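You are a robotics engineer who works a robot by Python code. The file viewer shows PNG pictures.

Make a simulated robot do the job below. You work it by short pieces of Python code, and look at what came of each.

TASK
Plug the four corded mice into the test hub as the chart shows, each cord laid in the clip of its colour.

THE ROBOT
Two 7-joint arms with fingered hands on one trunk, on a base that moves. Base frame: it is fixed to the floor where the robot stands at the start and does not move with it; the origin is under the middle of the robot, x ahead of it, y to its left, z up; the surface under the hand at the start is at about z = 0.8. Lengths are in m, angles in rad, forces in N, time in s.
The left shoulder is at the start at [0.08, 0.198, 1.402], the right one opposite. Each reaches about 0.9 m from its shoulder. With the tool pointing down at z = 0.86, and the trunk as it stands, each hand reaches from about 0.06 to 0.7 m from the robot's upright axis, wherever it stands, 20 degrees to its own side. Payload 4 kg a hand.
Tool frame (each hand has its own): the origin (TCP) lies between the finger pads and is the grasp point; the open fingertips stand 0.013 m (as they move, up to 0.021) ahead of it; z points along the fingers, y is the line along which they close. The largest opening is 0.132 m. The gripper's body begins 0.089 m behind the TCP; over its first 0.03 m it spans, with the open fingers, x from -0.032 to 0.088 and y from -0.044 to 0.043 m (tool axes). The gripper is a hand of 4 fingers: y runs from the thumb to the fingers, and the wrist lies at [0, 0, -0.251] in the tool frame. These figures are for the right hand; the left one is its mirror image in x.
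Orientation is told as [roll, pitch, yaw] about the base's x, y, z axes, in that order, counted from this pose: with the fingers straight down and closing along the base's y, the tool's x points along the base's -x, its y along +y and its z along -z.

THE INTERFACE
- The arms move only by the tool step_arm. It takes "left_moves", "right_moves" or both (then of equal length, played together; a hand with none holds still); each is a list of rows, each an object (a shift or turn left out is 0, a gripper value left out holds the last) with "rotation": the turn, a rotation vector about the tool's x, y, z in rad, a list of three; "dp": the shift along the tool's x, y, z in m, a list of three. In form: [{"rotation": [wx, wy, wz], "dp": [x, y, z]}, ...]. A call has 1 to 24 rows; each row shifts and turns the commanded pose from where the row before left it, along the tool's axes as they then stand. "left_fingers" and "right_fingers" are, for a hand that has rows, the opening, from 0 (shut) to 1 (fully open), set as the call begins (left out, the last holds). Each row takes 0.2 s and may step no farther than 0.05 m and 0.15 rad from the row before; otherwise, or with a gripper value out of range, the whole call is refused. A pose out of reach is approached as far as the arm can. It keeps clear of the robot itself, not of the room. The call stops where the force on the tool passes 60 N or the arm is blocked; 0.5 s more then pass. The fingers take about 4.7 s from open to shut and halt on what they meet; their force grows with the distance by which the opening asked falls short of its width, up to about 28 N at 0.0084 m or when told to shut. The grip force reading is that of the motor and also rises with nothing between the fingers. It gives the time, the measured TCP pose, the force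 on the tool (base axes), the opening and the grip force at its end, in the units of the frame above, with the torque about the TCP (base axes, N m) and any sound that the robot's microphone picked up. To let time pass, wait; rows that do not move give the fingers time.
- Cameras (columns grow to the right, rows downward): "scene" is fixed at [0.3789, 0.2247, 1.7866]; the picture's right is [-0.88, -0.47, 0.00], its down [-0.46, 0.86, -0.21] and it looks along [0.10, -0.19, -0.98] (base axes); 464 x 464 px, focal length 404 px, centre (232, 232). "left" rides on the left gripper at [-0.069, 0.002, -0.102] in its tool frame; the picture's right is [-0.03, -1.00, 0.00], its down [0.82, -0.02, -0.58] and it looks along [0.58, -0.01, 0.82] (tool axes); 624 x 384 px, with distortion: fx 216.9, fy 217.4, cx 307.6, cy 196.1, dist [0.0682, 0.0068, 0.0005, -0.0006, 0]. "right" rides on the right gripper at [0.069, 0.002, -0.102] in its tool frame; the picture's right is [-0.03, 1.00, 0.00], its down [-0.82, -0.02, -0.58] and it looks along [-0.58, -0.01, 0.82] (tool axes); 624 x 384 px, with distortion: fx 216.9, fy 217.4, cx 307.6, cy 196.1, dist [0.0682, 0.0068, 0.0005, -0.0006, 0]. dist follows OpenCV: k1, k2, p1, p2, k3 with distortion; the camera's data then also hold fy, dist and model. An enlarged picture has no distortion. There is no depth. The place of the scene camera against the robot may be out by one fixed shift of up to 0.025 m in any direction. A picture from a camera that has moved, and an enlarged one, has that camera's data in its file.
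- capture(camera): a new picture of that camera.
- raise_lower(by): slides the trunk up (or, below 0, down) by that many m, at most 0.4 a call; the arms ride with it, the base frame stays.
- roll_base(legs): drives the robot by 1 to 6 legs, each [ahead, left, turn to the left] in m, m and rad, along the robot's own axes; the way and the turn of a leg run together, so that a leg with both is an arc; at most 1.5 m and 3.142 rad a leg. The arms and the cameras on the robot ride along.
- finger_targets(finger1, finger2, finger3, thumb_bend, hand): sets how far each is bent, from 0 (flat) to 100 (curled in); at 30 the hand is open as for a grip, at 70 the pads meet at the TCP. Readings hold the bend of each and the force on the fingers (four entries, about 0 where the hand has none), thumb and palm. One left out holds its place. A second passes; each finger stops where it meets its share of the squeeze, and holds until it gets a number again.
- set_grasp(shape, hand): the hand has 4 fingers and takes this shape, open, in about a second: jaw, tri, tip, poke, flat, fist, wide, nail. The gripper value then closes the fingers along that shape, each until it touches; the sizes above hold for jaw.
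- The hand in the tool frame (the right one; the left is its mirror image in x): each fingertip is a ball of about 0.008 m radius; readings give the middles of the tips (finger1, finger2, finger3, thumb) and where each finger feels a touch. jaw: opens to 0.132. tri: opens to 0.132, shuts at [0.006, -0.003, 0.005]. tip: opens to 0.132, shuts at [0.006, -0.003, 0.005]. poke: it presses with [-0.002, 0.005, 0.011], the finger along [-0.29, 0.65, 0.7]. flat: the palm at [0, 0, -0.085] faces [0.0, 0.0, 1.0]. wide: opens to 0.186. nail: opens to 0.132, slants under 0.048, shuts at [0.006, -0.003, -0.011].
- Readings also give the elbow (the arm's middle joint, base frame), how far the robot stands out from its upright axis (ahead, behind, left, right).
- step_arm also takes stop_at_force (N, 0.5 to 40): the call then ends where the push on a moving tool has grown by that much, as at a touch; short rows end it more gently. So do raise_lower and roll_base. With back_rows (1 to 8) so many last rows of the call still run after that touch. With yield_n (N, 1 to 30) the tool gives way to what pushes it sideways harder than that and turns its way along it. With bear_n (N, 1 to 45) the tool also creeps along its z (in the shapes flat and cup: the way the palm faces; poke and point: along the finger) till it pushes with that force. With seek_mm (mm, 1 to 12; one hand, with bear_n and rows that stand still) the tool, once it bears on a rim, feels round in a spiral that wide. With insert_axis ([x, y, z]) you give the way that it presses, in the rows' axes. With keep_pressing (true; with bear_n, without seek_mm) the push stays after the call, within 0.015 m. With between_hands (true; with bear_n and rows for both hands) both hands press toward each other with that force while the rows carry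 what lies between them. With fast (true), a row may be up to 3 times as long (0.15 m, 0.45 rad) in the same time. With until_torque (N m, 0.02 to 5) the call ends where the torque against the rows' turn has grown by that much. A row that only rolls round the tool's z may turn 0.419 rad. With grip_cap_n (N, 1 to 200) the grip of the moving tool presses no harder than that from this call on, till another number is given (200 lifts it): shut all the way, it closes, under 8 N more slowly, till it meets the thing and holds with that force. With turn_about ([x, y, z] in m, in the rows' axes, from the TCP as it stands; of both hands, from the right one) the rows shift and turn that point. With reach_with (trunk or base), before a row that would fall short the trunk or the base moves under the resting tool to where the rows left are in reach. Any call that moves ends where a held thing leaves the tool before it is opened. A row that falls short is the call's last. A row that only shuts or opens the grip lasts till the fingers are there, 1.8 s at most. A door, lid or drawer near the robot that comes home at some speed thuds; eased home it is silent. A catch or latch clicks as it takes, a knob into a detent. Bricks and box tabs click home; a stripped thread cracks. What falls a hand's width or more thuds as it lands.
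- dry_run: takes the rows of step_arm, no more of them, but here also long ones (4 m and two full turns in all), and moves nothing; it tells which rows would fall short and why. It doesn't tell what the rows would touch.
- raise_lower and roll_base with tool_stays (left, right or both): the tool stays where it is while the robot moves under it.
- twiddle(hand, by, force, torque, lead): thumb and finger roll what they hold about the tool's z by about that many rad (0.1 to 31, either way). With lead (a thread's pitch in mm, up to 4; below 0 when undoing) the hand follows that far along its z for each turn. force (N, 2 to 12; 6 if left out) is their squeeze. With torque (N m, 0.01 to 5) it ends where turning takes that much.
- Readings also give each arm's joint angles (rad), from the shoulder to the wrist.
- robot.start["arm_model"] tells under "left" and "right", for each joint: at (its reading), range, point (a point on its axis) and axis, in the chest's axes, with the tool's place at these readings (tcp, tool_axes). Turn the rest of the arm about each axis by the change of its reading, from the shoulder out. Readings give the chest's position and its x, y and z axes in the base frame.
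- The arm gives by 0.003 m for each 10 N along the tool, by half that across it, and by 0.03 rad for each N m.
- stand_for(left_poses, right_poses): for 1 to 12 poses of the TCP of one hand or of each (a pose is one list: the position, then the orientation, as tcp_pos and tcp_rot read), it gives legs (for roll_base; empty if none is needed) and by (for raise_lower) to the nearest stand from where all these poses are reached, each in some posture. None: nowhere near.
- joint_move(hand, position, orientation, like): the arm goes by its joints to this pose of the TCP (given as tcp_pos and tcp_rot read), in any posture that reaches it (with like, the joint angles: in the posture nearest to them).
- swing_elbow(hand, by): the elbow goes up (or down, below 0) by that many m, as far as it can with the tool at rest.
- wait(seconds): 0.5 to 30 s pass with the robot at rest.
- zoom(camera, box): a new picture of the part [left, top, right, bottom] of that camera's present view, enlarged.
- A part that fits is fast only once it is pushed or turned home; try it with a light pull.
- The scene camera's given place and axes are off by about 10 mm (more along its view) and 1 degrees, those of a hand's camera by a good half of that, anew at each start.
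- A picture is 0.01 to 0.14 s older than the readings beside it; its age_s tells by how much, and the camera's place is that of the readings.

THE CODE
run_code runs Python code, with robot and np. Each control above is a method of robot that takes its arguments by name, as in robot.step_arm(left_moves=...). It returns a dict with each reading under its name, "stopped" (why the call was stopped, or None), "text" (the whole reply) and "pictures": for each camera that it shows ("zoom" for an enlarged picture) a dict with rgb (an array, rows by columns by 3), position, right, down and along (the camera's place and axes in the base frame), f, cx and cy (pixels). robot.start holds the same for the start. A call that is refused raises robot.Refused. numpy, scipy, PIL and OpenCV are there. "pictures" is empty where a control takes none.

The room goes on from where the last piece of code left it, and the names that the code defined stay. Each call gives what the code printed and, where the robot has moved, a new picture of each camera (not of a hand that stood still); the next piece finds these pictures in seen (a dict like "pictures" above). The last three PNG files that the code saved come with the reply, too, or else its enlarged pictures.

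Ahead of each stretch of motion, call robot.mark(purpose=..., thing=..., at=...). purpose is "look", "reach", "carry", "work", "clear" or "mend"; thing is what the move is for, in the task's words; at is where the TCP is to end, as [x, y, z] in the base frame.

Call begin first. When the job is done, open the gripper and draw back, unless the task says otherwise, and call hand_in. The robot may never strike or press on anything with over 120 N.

Request:
begin()

```text
The code runs in /workdir/runs/start0.
clock: 0.0
left_tcp_pos: [0.3394, 0.1897, 1.0281]
left_tcp_rot: [-0.001, 0.0, 0.001]
left_force: [-0.3, 0.4, 0.5]
left_moment: [-0.01, -0.03, 0.01]
left_finger_gap: 0.1318
left_grip_force: 0.0
left_shape: jaw
left_bend: [30.0, 30.0, 30.0, 30.0]
left_finger forces: [0.1, 0.0, 0.0, 0.0, 0.0, 0.0]
left_fingertips: [[-0.0178, 0.0739, 0.0054], [0.0184, 0.0746, 0.0048], [0.0185, -0.0739, 0.0047], [-0.0186, -0.0745, 0.005]]
left_joint angles: [-0.028, -1.094, 1.592, 1.471, 2.091, 2.583, -2.594]
left_elbow: [0.0427, 0.197, 1.1944]
right_tcp_pos: [0.379, -0.0845, 1.0616]
right_tcp_rot: [0.002, 0.002, 0.001]
right_force: [-0.3, 0.5, 0.6]
right_moment: [0.02, 0.03, -0.02]
right_finger_gap: 0.1318
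right_grip_force: 0.0
right_shape: jaw
right_bend: [30.0, 30.0, 30.0, 30.0]
right_finger forces: [0.1, 0.0, 0.1, 0.1, 0.0, 0.1]
right_fingertips: [[0.0178, 0.0734, 0.0046], [-0.0182, 0.0737, 0.0053], [-0.0182, -0.075, 0.0049], [0.0186, -0.0735, 0.0055]]
right_joint angles: [-0.361, -0.784, 1.646, 1.199, 1.848, 2.861, 0.639]
right_elbow: [0.1065, -0.1848, 1.2003]
trunk travel left (down, up): [-0.812, 0.028]
robot x, y, heading: [0.0013, -0.0008, 0.002]
stands out: [0.44, 0.275, 0.275, 0.311]
chest position: [0.0017, -0.0006, 1.4024]
chest axes: [[1.0, 0.0, -0.0008], [0.0, 1.0, -0.0002], [0.0008, 0.0002, 1.0]]
at 0 s; pictures: scene, right, left
```

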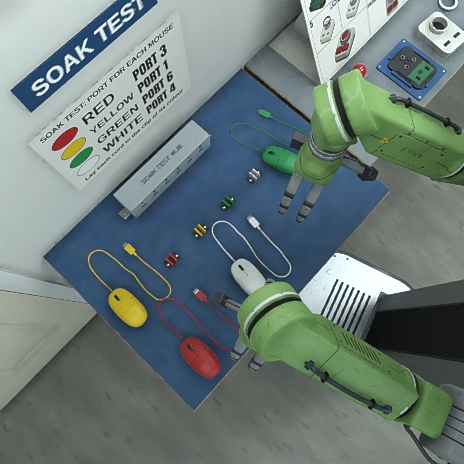

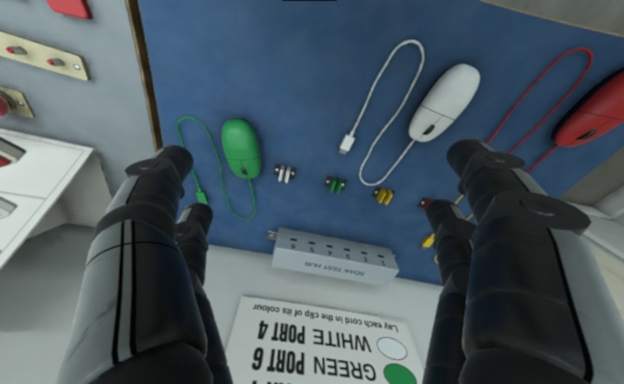

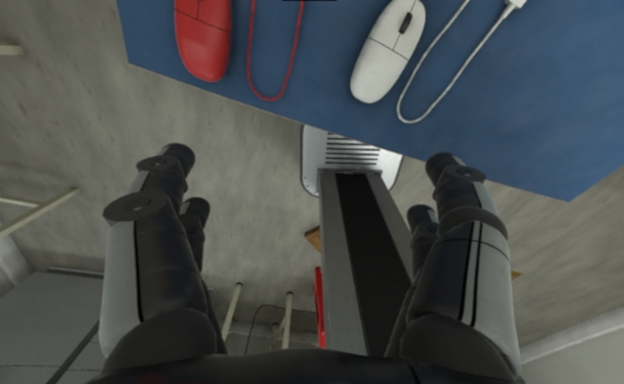

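```python
import numpy as np, cv2, json
from PIL import Image
print(robot.start.keys())
for k,v in robot.start['pictures'].items():
    print(k, {a:(b if a!='rgb' else b.shape) for a,b in v.items()})
print(robot.start['arm_model'])
def save(p,name):
    Image.fromarray(p['rgb'] if isinstance(p,dict) else p).save(name)
z1=robot.zoom(camera='scene',box=[20,0,220,200])['pictures']['zoom']; save(z1,'z1.png')
z2=robot.zoom(camera='scene',box=[100,110,220,230])['pictures']['zoom']; save(z2,'z2.png')
z3=robot.zoom(camera='scene',box=[150,160,270,280])['pictures']['zoom']; save(z3,'z3.png')
print({a:(b if a!='rgb' else b.shape) for a,b in z1.items()})
```

```text
dict_keys(['stopped', 'text', 'clock', 'left_tcp_pos', 'left_tcp_rot', 'left_force', 'left_moment', 'left_finger_gap', 'left_grip_force', 'left_shape', 'left_bend', 'left_finger forces', 'left_fingertips', 'left_joint angles', 'left_elbow', 'right_tcp_pos', 'right_tcp_rot', 'right_force', 'right_moment', 'right_finger_gap', 'right_grip_force', 'right_shape', 'right_bend', 'right_finger forces', 'right_fingertips', 'right_joint angles', 'right_elbow', 'trunk travel left (down, up)', 'robot x, y, heading', 'stands out', 'chest position', 'chest axes', 'pictures', 'arm_model'])
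scene {'position': array([0.3789, 0.2247, 1.7866]), 'right': array([-0.8825, -0.4702,  0.    ]), 'down': array([-0.4595,  0.8624, -0.2125]), 'along': array([ 0.0999, -0.1875, -0.9772]), 'f': 404.2, 'cx': 232.0, 'cy': 232.0, 'age_s': 0.069, 'rgb': (464, 464, 3)}
right {'position': array([ 0.3099, -0.083 ,  1.1627]), 'right': array([0.0251, 0.9997, 0.0032]), 'down': array([ 0.8165, -0.0223,  0.5769]), 'along': array([ 0.5768, -0.0119, -0.8168]), 'f': 216.9, 'cx': 307.6, 'cy': 196.1, 'fy': 217.4, 'dist': array([ 0.0682,  0.0068,  0.0005, -0.0006,  0.    ]), 'model': 'radial', 'age_s': 0.023, 'rgb': (384, 624, 3)}
left {'position': array([0.4068, 0.1918, 1.1299]), 'right': array([ 0.0265, -0.9997,  0.0011]), 'down': array([-0.8161, -0.0209,  0.5776]), 'along': array([-0.5773, -0.0163, -0.8164]), 'f': 216.9, 'cx': 307.6, 'cy': 196.1, 'fy': 217.4, 'dist': array([ 0.0682,  0.0068,  0.0005, -0.0006,  0.    ]), 'model': 'radial', 'age_s': 0.032, 'rgb': (384, 624, 3)}
{'left': {'at': [-0.02758, -1.09467, 1.59104, 1.47166, 2.0916, 2.58379, -2.59321], 'range': [[-1.8675, 1.8675], [-1.15192, 2.16421], [-0.45379, 1.65806], [0.03491, 2.56563], [-2.86234, 2.86234], [-2.86234, 2.86234], [-3.00197, 3.00197]], 'point': [[0.0787, 0.1973, 0.1003], [0.0788, 0.1973, 0.0002], [-0.0703, 0.2014, -0.0769], [0.0414, 0.1984, -0.2073], [0.1454, 0.1955, -0.2026], [0.3365, 0.1902, -0.1222], [0.3367, 0.1902, -0.1922]], 'axis': [[-0.0008, -0.0002, 1.0], [-0.0275, -0.9996, -0.0002], [-0.0275, -0.9996, -0.0002], [-0.0275, -0.9996, -0.0002], [-0.9215, 0.0254, -0.3876], [-0.7401, 0.4513, 0.4986], [-0.0017, 0.0006, 1.0]], 'slides': [False, False, False, False, False, False, False], 'tcp': [0.337, 0.1901, -0.3736], 'tool_axes': [[-1.0, -0.0006, -0.0017], [-0.0006, 1.0, -0.0006], [0.0017, -0.0006, -1.0]]}, 'right':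 {'at': [-0.36163, -0.78348, 1.64585, 1.19869, 1.84883, 2.86007, 0.63897], 'range': [[-1.8675, 1.8675], [-1.15192, 2.16421], [-0.45379, 1.65806], [0.03491, 2.56563], [-2.86234, 2.86234], [-2.86234, 2.86234], [-3.00197, 3.00197]], 'point': [[0.0787, -0.1978, 0.1002], [0.0788, -0.1978, 0.0002], [-0.0319, -0.2397, -0.1189], [0.1094, -0.1863, -0.2007], [0.2058, -0.1498, -0.1864], [0.3769, -0.085, -0.0886], [0.377, -0.0849, -0.1586]], 'axis': [[0.0008, 0.0002, -1.0], [0.3538, -0.9353, 0.0001], [0.3538, -0.9353, 0.0001], [0.3538, -0.9353, 0.0001], [0.8248, 0.312, 0.4715], [0.6957, 0.5172, -0.4985], [0.0009, 0.002, -1.0]], 'slides': [False, False, False, False, False, False, False], 'tcp': [0.3771, -0.0845, -0.34], 'tool_axes': [[-1.0, 0.0003, -0.0009], [0.0003, 1.0, 0.002], [0.0009, 0.002, -1.0]]}}
{'position': array([0.3789, 0.2247, 1.7866]), 'right': array([-0.8825, -0.4702,  0.    ]), 'down': array([-0.4595,  0.8624, -0.2125]), 'along': array([ 0.0999, -0.1875, -0.9772]), 'f': 937.8, 'cx': 491.8, 'cy': 538.2, 'age_s': 0.069, 'rgb': (464, 464, 3)}
at 0 s; pictures: z1.png, z2.png, z3.png
```

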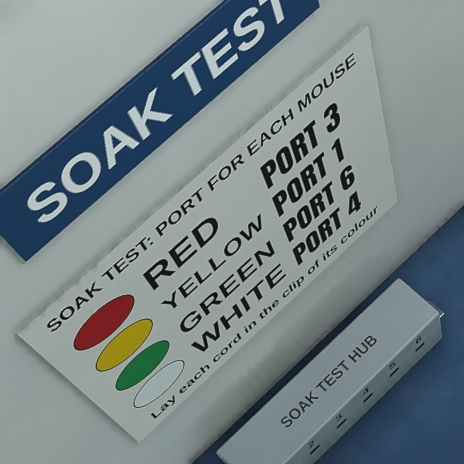

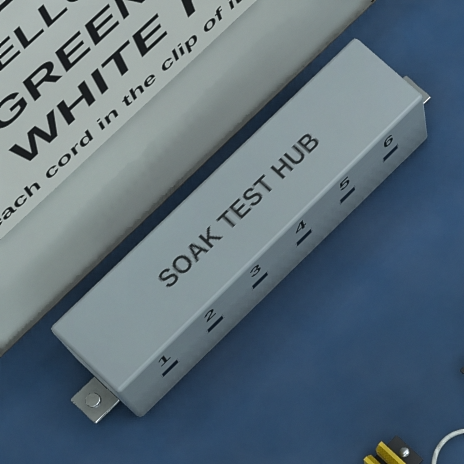

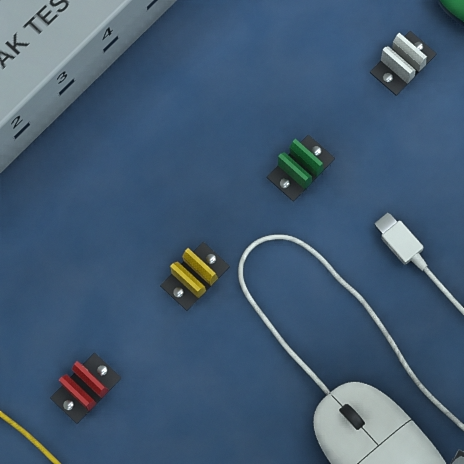

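```python
def Z(cam,box,name=None):
    p=robot.zoom(camera=cam,box=box)['pictures']['zoom']
    if name: save(p,name)
    return p
zs={}
zs['y']=Z('scene',[75,230,185,340]); zs['r']=Z('scene',[145,270,255,380]); zs['w']=Z('scene',[200,200,310,310]); zs['g']=Z('scene',[215,90,325,200])
save(np.vstack([np.hstack([zs['y']['rgb'],zs['r']['rgb']]),np.hstack([zs['w']['rgb'],zs['g']['rgb']])]),'a.png')
zr1=Z('right',[255,205,415,305],'b.png')
zr2=Z('right',[265,120,445,230],'c.png')
print({a:(b if a!='rgb' else b.shape) for a,b in zr1.items()})
```

```text
{'position': array([ 0.3099, -0.083 ,  1.1627]), 'right': array([0.0251, 0.9997, 0.0032]), 'down': array([ 0.8165, -0.0223,  0.5769]), 'along': array([ 0.5768, -0.0119, -0.8168]), 'f': 846.4, 'cx': 207.9, 'cy': -34.2, 'age_s': 0.023, 'rgb': (382, 624, 3)}
at 0 s; pictures: a.png, b.png, c.png
```

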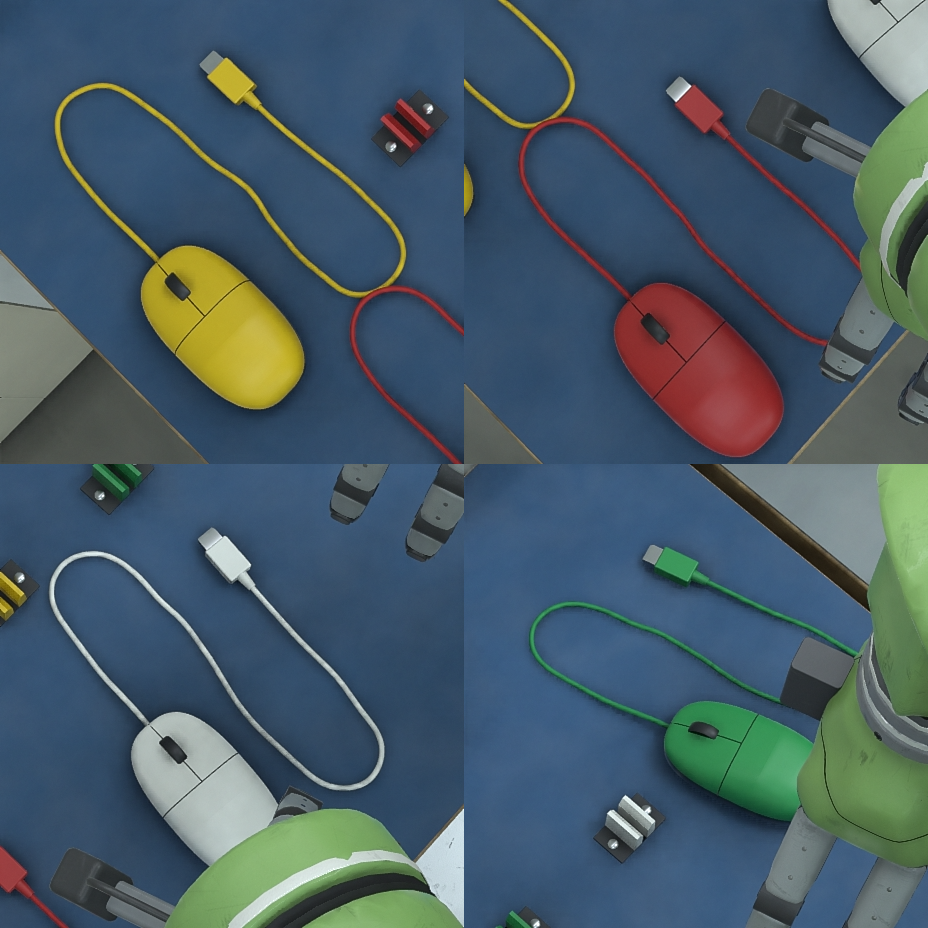

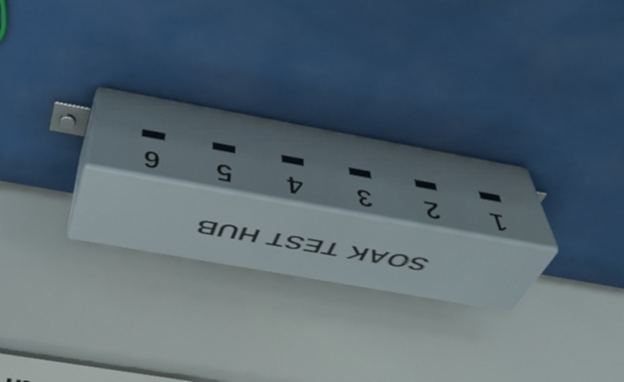

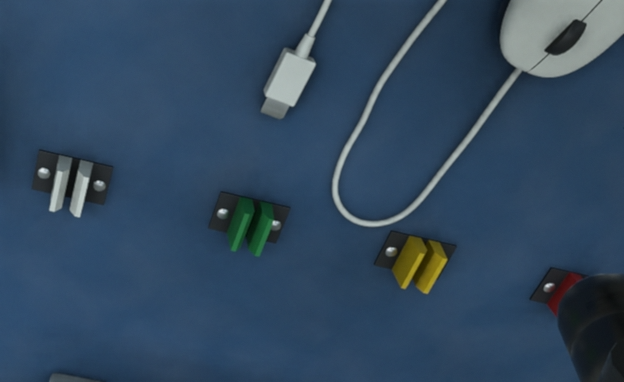

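```python
def ray(p,u,v):
    if 'dist' in p and p.get('dist') is not None:
        K=np.array([[p['f'],0,p['cx']],[0,p.get('fy',p['f']),p['cy']],[0,0,1]])
        x,y=cv2.undistortPoints(np.array([[[u,v]]],float),K,np.array(p['dist']))[0,0]
    else:
        x=(u-p['cx'])/p['f']; y=(v-p['cy'])/p.get('fy',p['f'])
    d=x*np.array(p['right'])+y*np.array(p['down'])+np.array(p['along'])
    return np.array(p['position']),d/np.linalg.norm(d)
def onz(p,u,v,z):
    o,d=ray(p,u,v); return o+d*(z-o[2])/d[2]
def proj(p,X):
    X=np.atleast_2d(X)-p['position']
    c=np.stack([X@p['right'],X@p['down'],X@p['along']],1)
    x=c[:,0]/c[:,2]; y=c[:,1]/c[:,2]
    if 'dist' in p and p.get('dist') is not None:
        k1,k2,p1,p2,k3=p['dist']; r2=x*x+y*y; s=1+k1*r2+k2*r2**2+k3*r2**3
        x,y=x*s+2*p1*x*y+p2*(r2+2*x*x), y*s+p1*(r2+2*y*y)+2*p2*x*y
    return np.stack([p['cx']+p['f']*x,p['cy']+p.get('fy',p['f'])*y],1)
def tri(*obs):
    A=np.zeros((3,3));b=np.zeros(3);rs=[]
    for p,u,v in obs:
        o,d=ray(p,u,v);M=np.eye(3)-np.outer(d,d);A+=M;b+=M@o;rs.append((o,M))
    X=np.linalg.solve(A,b)
    return X,[np.linalg.norm(M@(X-o)) for o,M in rs]
def ortho(p,z,x0=0.2,x1=0.85,y0=-0.4,y1=0.5,res=0.001):
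    xs=np.arange(x1,x0,-res); ys=np.arange(y1,y0,-res)
    X,Y=np.meshgrid(xs,ys,indexing='ij')
    uv=proj(p,np.stack([X.ravel(),Y.ravel(),np.full(X.size,z)],1)).astype(np.float32)
    return cv2.remap(p['rgb'],uv[:,0].reshape(X.shape)-0.5,uv[:,1].reshape(X.shape)-0.5,cv2.INTER_CUBIC)
np.set_printoptions(precision=4,suppress=True)
ports_s=[(169,368),(214,323),(259,280),(304,237),(347,195),(390,153)]
ports_r=[(490,197),(426,185),(360,173),(292,160),(224,148),(153,135)]
for a,b in zip(ports_s,ports_r): print(tri((z2,*a),(zr1,*b)))
print('screws')
for a,b in [((419,47),(43,173)),((388,78),(100,186)),((317,151),(223,213)),((285,184),(276,225)),((212,259),(391,252)),((102,370),(549,288))]:
    print(tri((z3,*a),(zr2,*b)))
c1=Z('right',[268,158,308,190]); c2=Z('right',[315,168,355,200]);
save(np.vstack([c1['rgb'],c2['rgb']]),'a.png')
c3=Z('scene',[185,190,245,250]); c4=Z('scene',[150,215,210,275])
save(cv2.resize(np.hstack([c3['rgb'],c4['rgb']]),None,fx=1.5,fy=1.5,interpolation=cv2.INTER_CUBIC),'b.png')
save(ortho(robot.start['pictures']['scene'],0.8),'c.png')
```

```text
(array([0.7027, 0.0781, 0.8369]), [np.float64(0.007950669074206324), np.float64(0.007950669074206329)])
(array([0.692 , 0.0394, 0.8368]), [np.float64(0.007330986719206933), np.float64(0.00733098671920689)])
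(array([0.6808, 0.0008, 0.8369]), [np.float64(0.0073334165048646646), np.float64(0.0073334165048646585)])
(array([ 0.6693, -0.0381,  0.837 ]), [np.float64(0.007129440362248698), np.float64(0.007129440362248574)])
(array([ 0.6582, -0.076 ,  0.8377]), [np.float64(0.006896883754617457), np.float64(0.006896883754617523)])
(array([ 0.6471, -0.1144,  0.838 ]), [np.float64(0.006680535889318414), np.float64(0.0066805358893183495)])
screws
(array([ 0.4953, -0.1378,  0.8111]), [np.float64(0.005906836635268659), np.float64(0.005906836635268578)])
(array([ 0.504 , -0.109 ,  0.8102]), [np.float64(0.005872372351255095), np.float64(0.005872372351255315)])
(array([ 0.5231, -0.0436,  0.8074]), [np.float64(0.006413143124200882), np.float64(0.006413143124200911)])
(array([ 0.5314, -0.0142,  0.807 ]), [np.float64(0.006687088313580611), np.float64(0.0066870883135805425)])
(array([0.5501, 0.052 , 0.8073]), [np.float64(0.007419977519815248), np.float64(0.0074199775198151635)])
(array([0.5776, 0.1482, 0.8071]), [np.float64(0.007874800379877327), np.float64(0.007874800379877273)])
at 0 s; pictures: a.png, b.png, c.png
```

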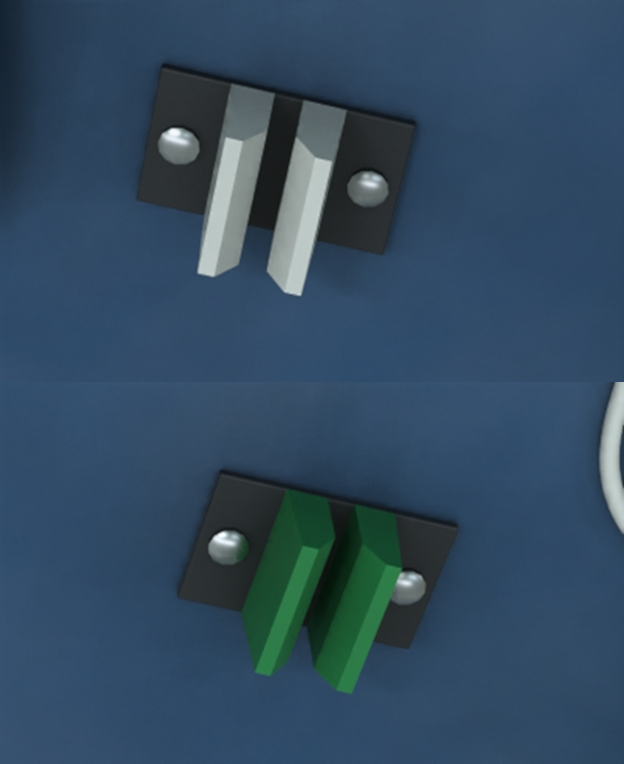

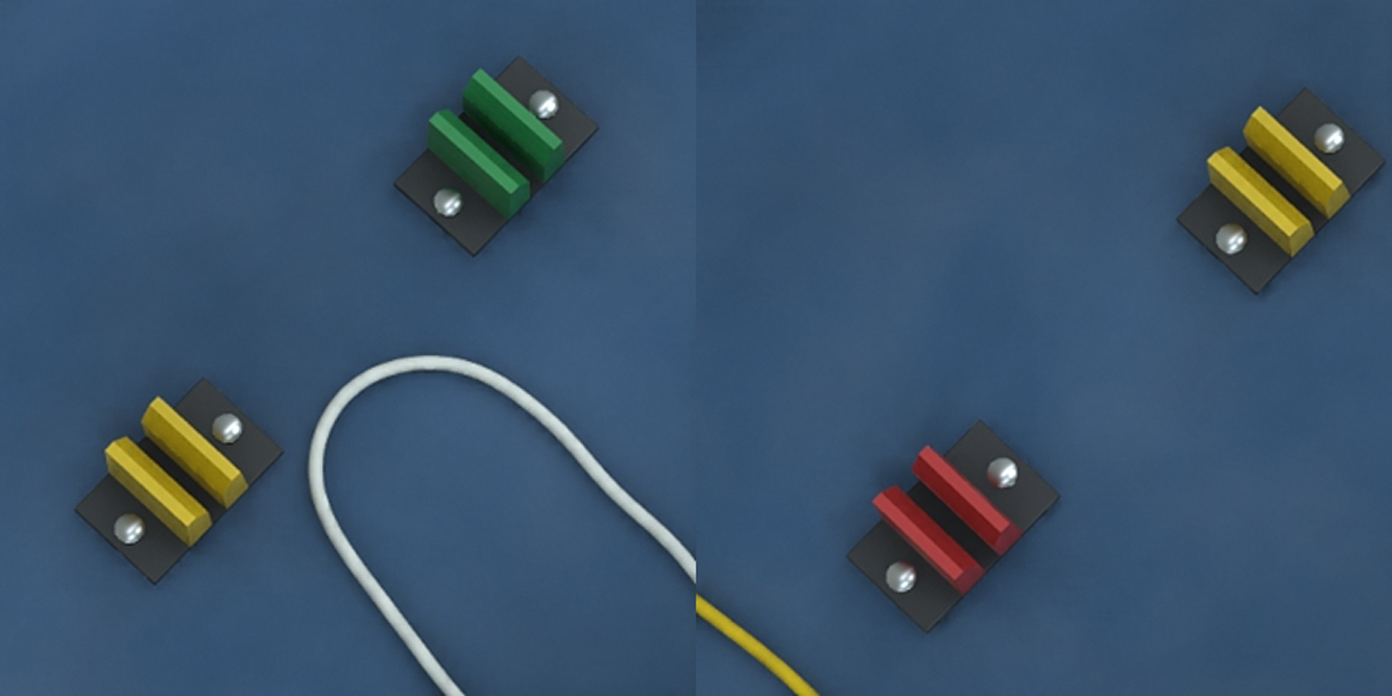

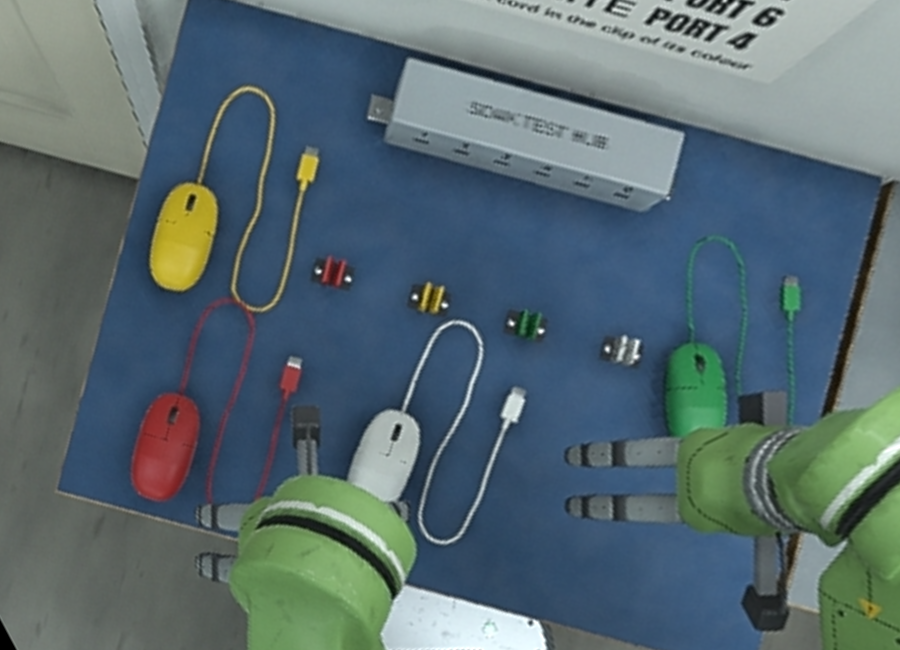

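```python
pw=Z('right',[325,122,373,160]); pg=Z('right',[178,178,226,208])
f1=Z('right',[130,135,250,245]); f2=Z('right',[410,130,530,240])
save(np.vstack([np.hstack([pw['rgb'][:380],pg['rgb'][:380]]),np.hstack([f1['rgb'][:380],f2['rgb'][:380]])]),'a.png')
s1=Z('scene',[265,170,325,230]); s2=Z('scene',[240,208,270,238]); s3=Z('scene',[280,90,390,200])
save(np.hstack([s1['rgb'],s2['rgb'],s3['rgb']]),'b.png')
l1=Z('left',[330,0,540,130],'c.png')
for p in (pw,c1,c2): print(p['f'],p['cx'],p['cy'],p['rgb'].shape)
# clip geometry
z0=0.803
for uv in [(231,85),(275,93),(303,101),(347,110),(163,66),(415,123),(385,254),(137,199)]: print(uv,onz(c1,*uv,z0))
for uv in [(226,137),(244,141),(267,132),(296,138),(314,157),(332,161),(198,273),(301,295)]:
    print(uv,[onz(c1,*uv,z0+h)[:2] for h in (0.008,0.010,0.012,0.014,0.016,0.018)])
```

```text
2203.1 -105.5 745.1 (382, 624, 3)
2598.8 546.1 454.3 (382, 624, 3)
2598.8 -15.9 335.5 (382, 624, 3)
(231, 85) [ 0.493 -0.135  0.803]
(275, 93) [ 0.4946 -0.1283  0.803 ]
(303, 101) [ 0.4961 -0.1241  0.803 ]
(347, 110) [ 0.4978 -0.1174  0.803 ]
(163, 66) [ 0.4895 -0.1451  0.803 ]
(415, 123) [ 0.5003 -0.107   0.803 ]
(385, 254) [ 0.5238 -0.1131  0.803 ]
(137, 199) [ 0.5127 -0.1518  0.803 ]
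(226, 137) [array([ 0.4977, -0.1354]), array([ 0.4966, -0.1351]), array([ 0.4956, -0.1348]), array([ 0.4945, -0.1345]), array([ 0.4934, -0.1342]), array([ 0.4924, -0.1339])]
(244, 141) [array([ 0.4985, -0.1327]), array([ 0.4974, -0.1325]), array([ 0.4963, -0.1322]), array([ 0.4953, -0.1319]), array([ 0.4942, -0.1316]), array([ 0.4931, -0.1313])]
(267, 132) [array([ 0.497 , -0.1291]), array([ 0.496 , -0.1288]), array([ 0.4949, -0.1286]), array([ 0.4938, -0.1283]), array([ 0.4928, -0.1281]), array([ 0.4917, -0.1278])]
(296, 138) [array([ 0.4982, -0.1248]), array([ 0.4971, -0.1245]), array([ 0.496 , -0.1243]), array([ 0.495 , -0.1241]), array([ 0.4939, -0.1238]), array([ 0.4928, -0.1236])]
(314, 157) [array([ 0.5015, -0.1223]), array([ 0.5004, -0.1221]), array([ 0.4993, -0.1218]), array([ 0.4983, -0.1216]), array([ 0.4972, -0.1214]), array([ 0.4961, -0.1212])]
(332, 161) [array([ 0.5023, -0.1196]), array([ 0.5012, -0.1194]), array([ 0.5001, -0.1192]), array([ 0.499, -0.119]), array([ 0.4979, -0.1187]), array([ 0.4968, -0.1185])]
(198, 273) [array([ 0.5217, -0.1422]), array([ 0.5205, -0.1418]), array([ 0.5193, -0.1415]), array([ 0.5181, -0.1412]), array([ 0.5169, -0.1408]), array([ 0.5157, -0.1405])]
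(301, 295) [array([ 0.5262, -0.1262]), array([ 0.525, -0.126]), array([ 0.5238, -0.1258]), array([ 0.5226, -0.1255]), array([ 0.5213, -0.1253]), array([ 0.5201, -0.125 ])]
at 0 s; pictures: a.png, b.png, c.png
```

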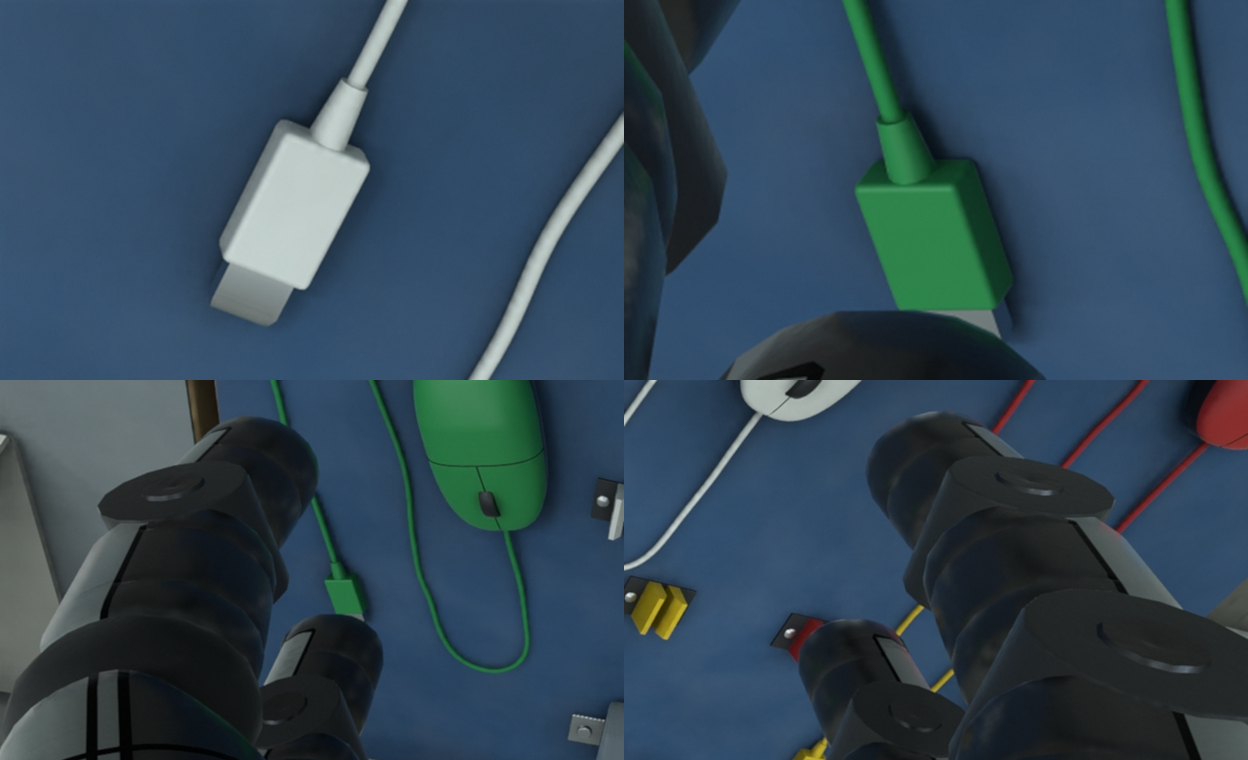

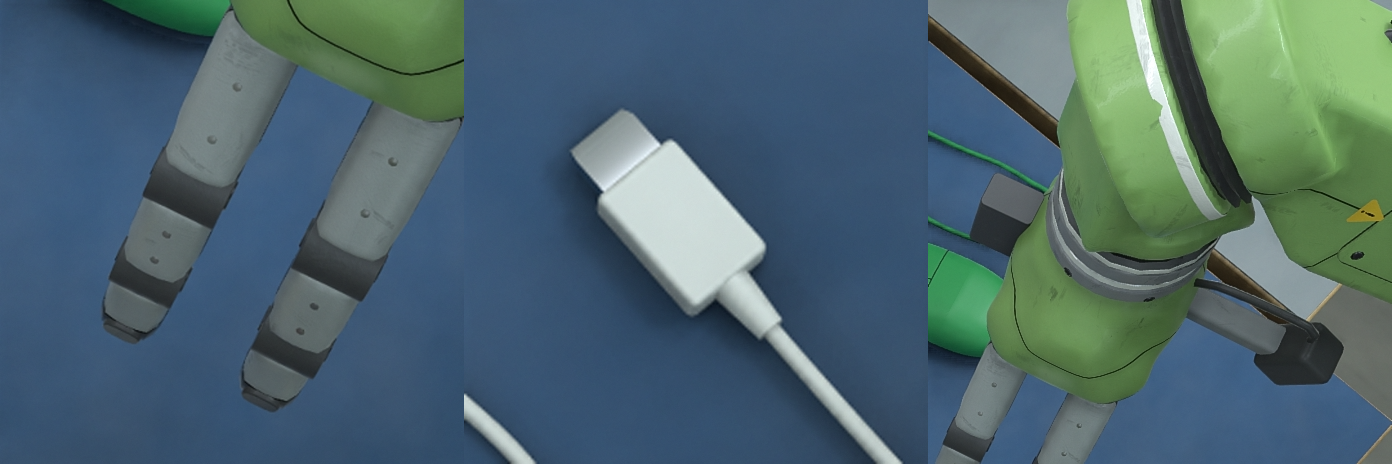

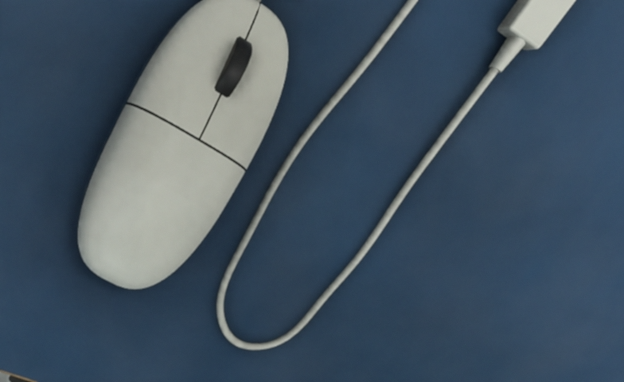

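```python
from scipy.spatial.transform import Rotation as Rot, Slerp
R0=np.diag([-1.,1,-1])
def Rm(rpy): return Rot.from_euler('xyz',rpy).as_matrix()@R0
def rpy(R): return Rot.from_matrix(R@R0).as_euler('xyz')
for uv in [(278,132),(368,166),(305,290),(221,256)]: print(onz(pw,*uv,0.81))
for uv in [(283,120),(362,149)]: print(onz(pw,*uv,0.801))
for uv in [(212,303),(274,324),(230,263),(294,289),(356,83)]: print(onz(pw,*uv,0.807))
print(tri((pw,356,84),(l1,495,68)), tri((zr2,520,69),(l1,260,2)))
robot.mark(purpose='reach',thing='white mouse plug',at=[0.44,-0.02,0.81])
r=robot.set_grasp(shape='nail',hand='right')
print(r['text'])
```

```text
[ 0.4377 -0.0222  0.81  ]
[ 0.4439 -0.0069  0.81  ]
[ 0.4656 -0.0155  0.81  ]
[ 0.459  -0.0303  0.81  ]
[ 0.4389 -0.02    0.801 ]
[ 0.4443 -0.0063  0.801 ]
[ 0.4689 -0.0309  0.807 ]
[ 0.4731 -0.0198  0.807 ]
[ 0.4616 -0.0282  0.807 ]
[ 0.4666 -0.0169  0.807 ]
[ 0.4309 -0.0096  0.807 ]
(array([ 0.4238, -0.0119,  0.8214]), [np.float64(0.0024006026018245663), np.float64(0.0024006026018246274)]) (array([0.4394, 0.0834, 0.8284]), [np.float64(0.0024749649306506), np.float64(0.0024749649306505276)])
clock: 0.9
left_tcp_pos: [0.3394, 0.1894, 1.0277]
left_tcp_rot: [-0.001, 0.0, 0.001]
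left_force: [-1.0, 0.1, -0.3]
left_moment: [0.0, 0.02, -0.02]
left_finger_gap: 0.1318
left_grip_force: 0.0
left_shape: jaw
left_bend: [30.0, 30.0, 30.0, 30.0]
left_finger forces: [0.0, 0.0, 0.0, 0.1, 0.0, 0.0]
left_fingertips: [[-0.0178, 0.0739, 0.0054], [0.0184, 0.0746, 0.0048], [0.0185, -0.0739, 0.0047], [-0.0186, -0.0745, 0.005]]
left_joint angles: [-0.028, -1.093, 1.59, 1.471, 2.093, 2.583, -2.592]
left_elbow: [0.0437, 0.1997, 1.1975]
right_tcp_pos: [0.379, -0.0847, 1.0611]
right_tcp_rot: [0.002, 0.004, 0.001]
right_force: [1.1, -0.5, -0.8]
right_moment: [-0.04, 0.01, 0.03]
right_finger_gap: 0.1318
right_grip_force: 0.0
right_shape: nail
right_bend: [30.0, 30.0, 30.0, 30.0]
right_finger forces: [0.0, 0.0, 0.1, 0.0, 0.1, 0.0]
right_fingertips: [[0.0178, 0.0734, 0.0046], [-0.0182, 0.0737, 0.0053], [-0.0182, -0.075, 0.0049], [0.0186, -0.0735, 0.0055]]
right_joint angles: [-0.361, -0.784, 1.644, 1.199, 1.85, 2.859, 0.639]
right_elbow: [0.1065, -0.1848, 1.2003]
trunk travel left (down, up): [-0.812, 0.028]
robot x, y, heading: [0.0013, -0.0008, 0.002]
stands out: [0.44, 0.275, 0.275, 0.311]
chest position: [0.0017, -0.0005, 1.4024]
chest axes: [[1.0, 0.0, -0.0008], [0.0, 1.0, -0.0002], [0.0008, 0.0002, 1.0]]
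at 1 s; pictures: scene
```

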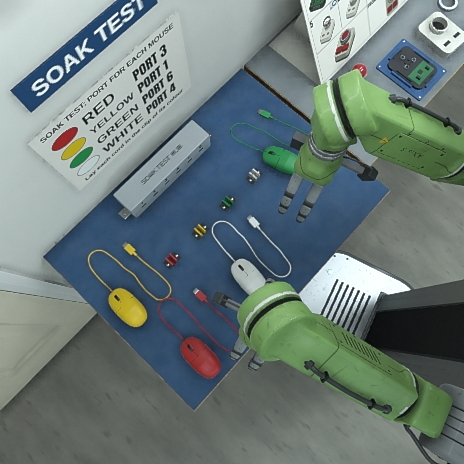

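```python
S={'r':r}
def pose(h):
    r=S['r']; return np.array(r[h+'_tcp_pos']),Rm(r[h+'_tcp_rot'])
def rows_path(h,wps,step=0.03,rstep=0.12,start=None):
    p,R=start if start is not None else pose(h); rows=[]
    for w in wps:
        q,Q=np.array(w[0],float),w[1]
        st=w[2] if len(w)>2 else step
        if Q is None: Q=R
        rv=Rot.from_matrix(R.T@Q).as_rotvec()
        n=max(1,int(np.ceil(max(np.linalg.norm(q-p)/st,np.linalg.norm(rv)/rstep)-1e-6)))
        d=(q-p)/n
        for i in range(n):
            rows.append({'dp':(R.T@d).tolist(),'rotation':(rv/n).tolist()})
            R=R@Rot.from_rotvec(rv/n).as_matrix()
        p=q
    return rows
def show(h,r=None):
    r=r or S['r']
    print('t',r['clock'],'stopped',r['stopped'])
    for k in ['tcp_pos','tcp_rot','force','moment','finger_gap','grip_force','bend','finger forces','fingertips','joint angles']:
        print(' ',k,np.array(r[h+'_'+k]).tolist())
    ex=[l for l in r['text'].split('\n') if not any(l.startswith(s) for s in ['clock','trunk','robot x','stands','chest a']+[a+'_'+k for a in('left','right') for k in ['tcp_pos','tcp_rot','force:','moment','finger_gap','grip_force','bend','finger forces','fingertips','joint angles','elbow','shape']])]
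    print(' ',ex)
def do(h,rows,fingers=None,quiet=False,**kw):
    a={h+'_moves':rows}
    if fingers is not None: a[h+'_fingers']=fingers
    r=robot.step_arm(**a,**kw); S['r']=r
    if not quiet: show(h)
    return r
def go(h,wps,fingers=None,step=0.03,rstep=0.12,**kw):
    return do(h,rows_path(h,wps,step,rstep),fingers,**kw)
def dry(h,wps):
    print(robot.dry_run(**{h+'_moves':rows_path(h,wps,4,6)})['text'])
YAW=np.radians(-15.9)
dry('right',[([0.45,-0.02,0.805],Rm([0,0,YAW])),([0.54,-0.13,0.805],None),([0.65,-0.035,0.83],None),([0.685,0.085,0.83],None),([0.68,0.19,0.805],None)])
dry('left',[([0.40,0.2,0.95],Rm([0,0,-1.6])),([0.47,0.21,0.805],Rm([0,0,YAW+np.pi])),([0.62,0.15,0.805],None),([0.665,0.0,0.83],None),([0.685,0.085,0.83],None),([0.68,0.19,0.805],None)])
```

```text
right hand would fall short: row 3, 4, 5 (row 3: the arm is stretched; short by 0.037 m and 0.0 rad; no clear posture reaches the last pose from here; it does with the base 0.2 m ahead and 0.0 to the left and the trunk moved by -0.15; with reach_with the robot looks for a place from which the rows are in reach)
right fingertips at the last pose, as now bent (base frame): [[0.684, 0.266, 0.802], [0.718, 0.256, 0.802], [0.677, 0.114, 0.802], [0.643, 0.124, 0.802]]
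left hand would fall short: row 1, 2, 3, 4, 5, 6 (row 1: joint 3, 7 at its end (1 is at the shoulder); short by 0.061 m and 0.995 rad; the last pose is in reach with the trunk moved by -0.1 m; with reach_with the robot looks for a place from which the rows are in reach)
left fingertips at the last pose, as now bent (base frame): [[0.641, 0.124, 0.801], [0.676, 0.115, 0.801], [0.716, 0.257, 0.801], [0.682, 0.267, 0.801]]
at 1 s; pictures: scene
```

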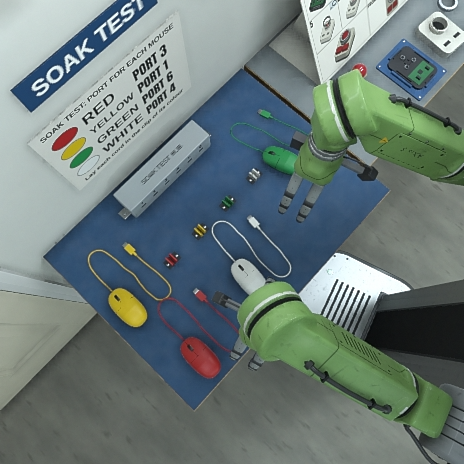

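```python
RP=[[0.45,-0.02,0.805,0,0,-0.37],[0.54,-0.135,0.805,0,0,YAW],[0.67,-0.035,0.82,0,0,YAW],[0.56,-0.29,0.805,0,0,0.05],[0.65,-0.11,0.82,0,0,YAW],[0.56,-0.04,0.805,0,0,YAW]]
LP=[[0.47,0.21,0.805,0,0,YAW+np.pi],[0.62,0.15,0.805,0,0,YAW+np.pi],[0.68,0.0,0.82,0,0,YAW+np.pi],[0.70,0.085,0.82,0,0,YAW+np.pi],[0.69,0.19,0.805,0,0,YAW+np.pi]]
print(robot.stand_for(right_poses=RP,left_poses=LP)['text'])
print(robot.stand_for(right_poses=RP)['text'])
print(robot.stand_for(right_poses=RP+[p[:5]+[YAW] for p in LP])['text'])
L0=robot.start['pictures']['left']; S0=robot.start['pictures']['scene']; Rr0=robot.start['pictures']['right']
Z('left',[200,100,560,384],'a.png'); Z('scene',[264,230,464,430],'b.png')
for z in (0.2,0.3): print([onz(L0,*uv,z) for uv in [(320,170),(380,172)]])
print(onz(L0,128,62,0.8),onz(L0,570,201,0.8))
```

```text
legs: [[0.15, 0.075, 0.0]]
by: -0.2
legs: [[0.15, 0.075, 0.0]]
by: -0.1
legs: [[0.15, 0.15, 0.0]]
by: -0.2
[array([-0.095 ,  0.1174,  0.2   ]), array([-0.0993, -0.1731,  0.2   ])]
[array([-0.041 ,  0.1254,  0.3   ]), array([-0.0449, -0.1338,  0.3   ])]
[0.3704 0.4123 0.8   ] [ 0.1751 -0.2697  0.8   ]
at 1 s; pictures: scene, a.png, b.png
```

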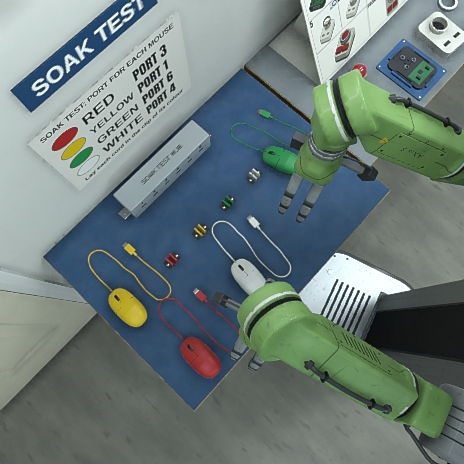

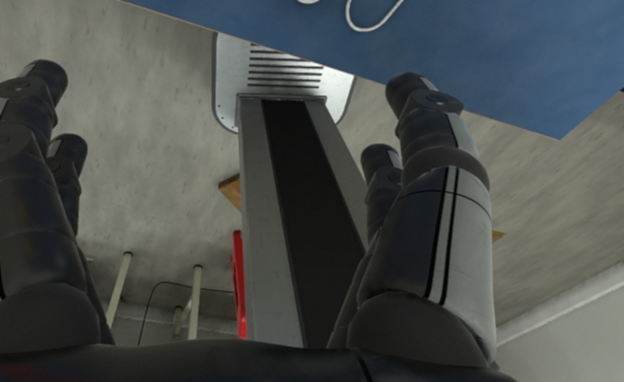

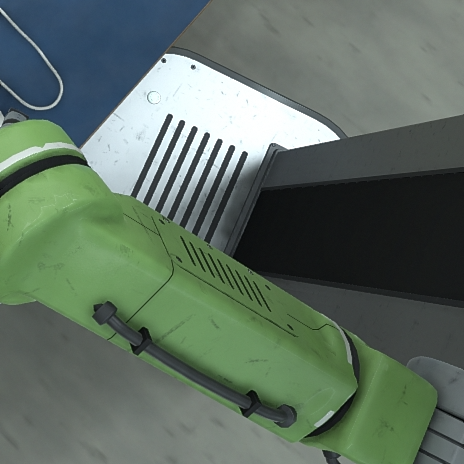

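```python
zb=Z('scene',[264,230,464,430]); zl=Z('left',[200,100,560,384])
for z in (0.15,0.2,0.25,0.3,0.35):
    print(z,[onz(zb,*uv,z)[:2] for uv in [(168,50),(190,50),(250,80),(320,113),(345,135),(275,145)]],[onz(zl,*uv,z)[:2] for uv in [(213,35),(211,100),(236,131),(354,80),(238,95),(326,97)]])
AM=robot.start['arm_model']
def fk(h,q):
    m=AM[h]; T=np.eye(4); pts=[]
    for i in range(7):
        a=np.array(m['axis'][i]);a/=np.linalg.norm(a);c=np.array(m['point'][i])
        pts.append(T[:3,:3]@c+T[:3,3])
        Ri=Rot.from_rotvec(a*(q[i]-m['at'][i])).as_matrix();Ti=np.eye(4);Ti[:3,:3]=Ri;Ti[:3,3]=c-Ri@c;T=T@Ti
    return T[:3,:3]@np.array(m['tcp'])+T[:3,3],T[:3,:3]@np.array(m['tool_axes']).T,pts
from scipy.optimize import least_squares
def ik(h,p,R,q0,chest,hd=0):
    Rc=Rot.from_euler('z',hd).as_matrix(); p=Rc.T@(np.array(p)-chest); R=Rc.T@R
    lo,hi=np.array(AM[h]['range']).T
    def f(q):
        a,B,_=fk(h,q); return np.r_[(a-p),0.3*Rot.from_matrix(B.T@R).as_rotvec(),0.002*(q-q0)]
    s=least_squares(f,np.clip(q0,lo+1e-3,hi-1e-3),bounds=(lo,hi)); return s.x,np.linalg.norm(s.fun[:3]),np.linalg.norm(s.fun[3:6])/0.3
for ch in ([0,0,1.2],[0.05,0.03,1.25],[0.1,0.05,1.3]):
    print(ch); q=np.array(AM['right']['at'])
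    for P in RP:
        q,e,er=ik('right',P[:3],Rm(P[3:]),q,np.array(ch)); print('  R',q.round(2),round(e,4),round(er,3))
    q=np.array(AM['left']['at']); q[6]+=np.pi
    for P in LP:
        q,e,er=ik('left',P[:3],Rm(P[3:]),q,np.array(ch)); print('  L',q.round(2),round(e,4),round(er,3))
```

```text
0.15 [array([ 0.1299, -0.2181]), array([ 0.0956, -0.2364]), array([-0.0196, -0.2374]), array([-0.1507, -0.2417]), array([-0.2038, -0.2268]), array([-0.1036, -0.154 ])] [array([0.0944, 0.2132]), array([-0.1434,  0.2187]), array([-0.2795,  0.1201]), array([-0.0505, -0.2824]), array([-0.1203,  0.1211]), array([-0.1202, -0.1992])]
0.2 [array([ 0.1375, -0.2046]), array([ 0.1042, -0.2223]), array([-0.0075, -0.2232]), array([-0.1345, -0.2274]), array([-0.186, -0.213]), array([-0.0889, -0.1424])] [array([0.1104, 0.2121]), array([-0.1153,  0.2173]), array([-0.2444,  0.1238]), array([-0.0272, -0.2582]), array([-0.0934,  0.1247]), array([-0.0933, -0.1792])]
0.25 [array([ 0.1451, -0.1911]), array([ 0.1129, -0.2082]), array([ 0.0047, -0.2091]), array([-0.1183, -0.2132]), array([-0.1682, -0.1993]), array([-0.0742, -0.1308])] [array([0.1263, 0.211 ]), array([-0.0873,  0.2159]), array([-0.2094,  0.1274]), array([-0.0038, -0.234 ]), array([-0.0665,  0.1283]), array([-0.0664, -0.1593])]
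0.3 [array([ 0.1527, -0.1775]), array([ 0.1215, -0.1941]), array([ 0.0169, -0.195 ]), array([-0.1022, -0.1989]), array([-0.1504, -0.1855]), array([-0.0594, -0.1193])] [array([0.1423, 0.2099]), array([-0.0592,  0.2145]), array([-0.1744,  0.1311]), array([ 0.0195, -0.2098]), array([-0.0396,  0.1319]), array([-0.0395, -0.1393])]
0.35 [array([ 0.1603, -0.164 ]), array([ 0.1302, -0.1801]), array([ 0.0291, -0.1809]), array([-0.086 , -0.1847]), array([-0.1326, -0.1717]), array([-0.0447, -0.1077])] [array([0.1582, 0.2088]), array([-0.0311,  0.2131]), array([-0.1393,  0.1347]), array([ 0.0429, -0.1856]), array([-0.0127,  0.1355]), array([-0.0126, -0.1194])]
[0, 0, 1.2]
  R [-0.45 -0.2   1.09  1.13  1.99  2.71  1.23] 0.0 0.0
  R [-0.14  0.04  0.98  0.94  2.11  2.56  0.95] 0.0 0.0
  R [-0.27  0.95  0.24  0.49  2.44  2.07  1.41] 0.0001 0.0
  R [0.19 0.11 1.06 0.69 2.25 2.38 0.44] 0.0 0.0
  R [-0.15  0.65  0.58  0.55  2.35  2.22  1.21] 0.0 0.0
  R [-0.32  0.23  0.87  0.78  2.21  2.43  1.24] 0.0 0.0
  L [ 0.03 -0.41  1.4   0.94  2.16  2.49  0.28] 0.0 0.0
  L [-0.09  0.41  0.8   0.58  2.33  2.26  0.57] 0.0 0.0
  L [-0.32  1.24 -0.05  0.34  2.55  1.86  1.02] 0.0003 0.001
  L [-0.18  1.22 -0.    0.32  2.55  1.87  0.88] 0.0 0.0
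  L [-0.01  0.93  0.26  0.44  2.48  2.    0.64] 0.0 0.0
[0.05, 0.03, 1.25]
  R [-0.43 -0.45  1.08  1.3   2.16  2.49  1.39] 0.0 0.0
  R [-0.08 -0.22  1.04  1.06  2.23  2.4   1.02] 0.0 0.0
  R [-0.24  0.53  0.55  0.65  2.4   2.15  1.34] 0.0 0.0
  R [ 0.28 -0.09  1.05  0.86  2.3   2.29  0.41] 0.0 0.0
  R [-0.11  0.33  0.73  0.73  2.34  2.24  1.16] 0.0 0.0
  R [-0.29 -0.03  0.91  0.99  2.25  2.37  1.25] 0.0 0.0
  L [-0.05 -0.62  1.32  1.14  2.28  2.34  0.48] 0.0 0.0
  L [-0.16  0.16  0.89  0.71  2.36  2.2   0.67] 0.0 0.0
  L [-0.39  0.81  0.34  0.44  2.51  1.94  1.05] 0.0001 0.0
  L [-0.24  0.74  0.42  0.45  2.49  1.98  0.89] 0.0 0.0
  L [-0.07  0.55  0.57  0.52  2.47  2.03  0.68] 0.0 0.0
[0.1, 0.05, 1.3]
  R [-0.44 -0.66  1.04  1.4   2.34  2.24  1.58] 0.0 0.0
  R [-0.04 -0.44  1.06  1.15  2.36  2.21  1.1 ] 0.0 0.0
  R [-0.23  0.24  0.71  0.75  2.43  2.1   1.36] 0.0 0.0
  R [ 0.36 -0.26  1.04  0.95  2.4   2.15  0.42] 0.0 0.0
  R [-0.08  0.07  0.83  0.84  2.39  2.16  1.18] 0.0 0.0
  R [-0.28 -0.25  0.92  1.11  2.35  2.23  1.33] 0.0 0.0
  L [-0.13 -0.78  1.22  1.29  2.4   2.15  0.68] 0.0 0.0
  L [-0.22 -0.05  0.92  0.82  2.42  2.1   0.79] 0.0 0.0
  L [-0.46  0.56  0.49  0.52  2.52  1.92  1.13] 0.0 0.0
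  L [-0.3   0.47  0.58  0.55  2.5   1.96  0.96] 0.0 0.0
  L [-0.11  0.29  0.7   0.64  2.49  1.99  0.75] 0.0 0.0
at 1 s; pictures: 034_zoom.png, 035_zoom.png
```

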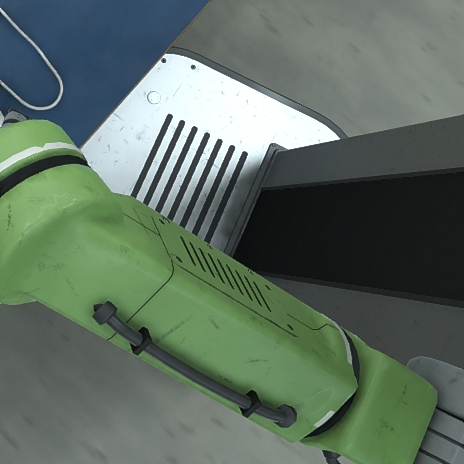

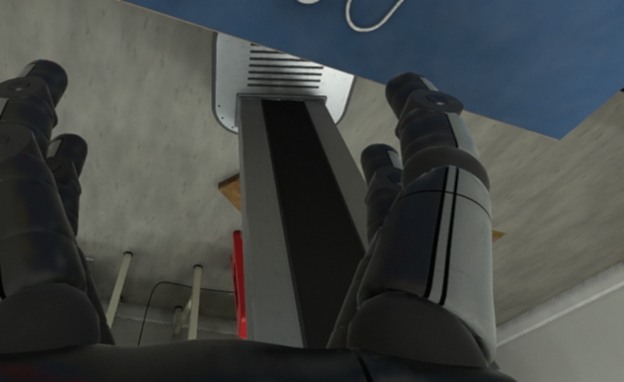

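```python
def grab_views(cam,pts,half=24):
    # zooms around the predicted places of named points (robot still)
    p=robot.capture(camera=cam)['pictures'][cam]; out={'full':p}
    H,W=p['rgb'].shape[:2]
    for n,X in pts.items():
        u,v=proj(p,np.array(X))[0]
        if (np.array(X)-p['position'])@p['along']<0.02 or not(5<u<W-5 and 5<v<H-5): continue
        hw=52 if cam!='scene' else 39; hh=32 if cam!='scene' else 39
        u=np.clip(u,hw,W-hw); v=np.clip(v,hh,H-hh)
        out[n]=Z(cam,[int(u-hw),int(v-hh),int(u+hw),int(v+hh)])
    return out
LM={'cw':[0.506,-0.129,0.803],'cg':[0.534,-0.033,0.803],'cy':[0.561,0.063,0.803],'cr':[0.588,0.159,0.803],'p12':[0.70,0.057,0.83],'p34':[0.678,-0.021,0.83],'p56':[0.656,-0.098,0.83]}
V=[grab_views('right',LM)]
VS=grab_views('scene',LM)
robot.mark(purpose='reach',thing='white mouse plug',at=[0.452,-0.019,0.80])
go('right',[([0.45,-0.02,1.06],Rm([0,0,np.radians(-21)]))],fingers=0.21,step=0.012)
V.append(grab_views('right',LM))
Z('right',[200,110,420,290],'a.png')
Z('scene',[200,130,320,250],'b.png')
```

```text
t 3.8 stopped None
  tcp_pos [0.449, -0.0188, 1.0605]
  tcp_rot [0.003, -0.004, -0.372]
  force [0.6, -0.7, 0.2]
  moment [0.01, -0.01, 0.02]
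  finger_gap 0.0266
  grip_force 0.0
  bend [67.0, 67.0, 67.0, 51.0]
  finger forces [0.1, 0.1, 0.0, 0.0, 0.1, 0.0]
  fingertips [[0.0186, 0.0211, -0.0116], [-0.0182, 0.0222, -0.0107], [-0.0174, -0.0221, -0.0112], [0.0181, -0.0219, -0.0108]]
  joint angles [-0.45, -0.284, 1.415, 0.923, 1.894, 2.808, 1.145]
  ["right joints allow a turn about the tool's z of: [1.92, -4.363]", 'chest position: [0.0027, 0.001, 1.4034]']
at 4 s; pictures: scene, right, a.png, b.png
```

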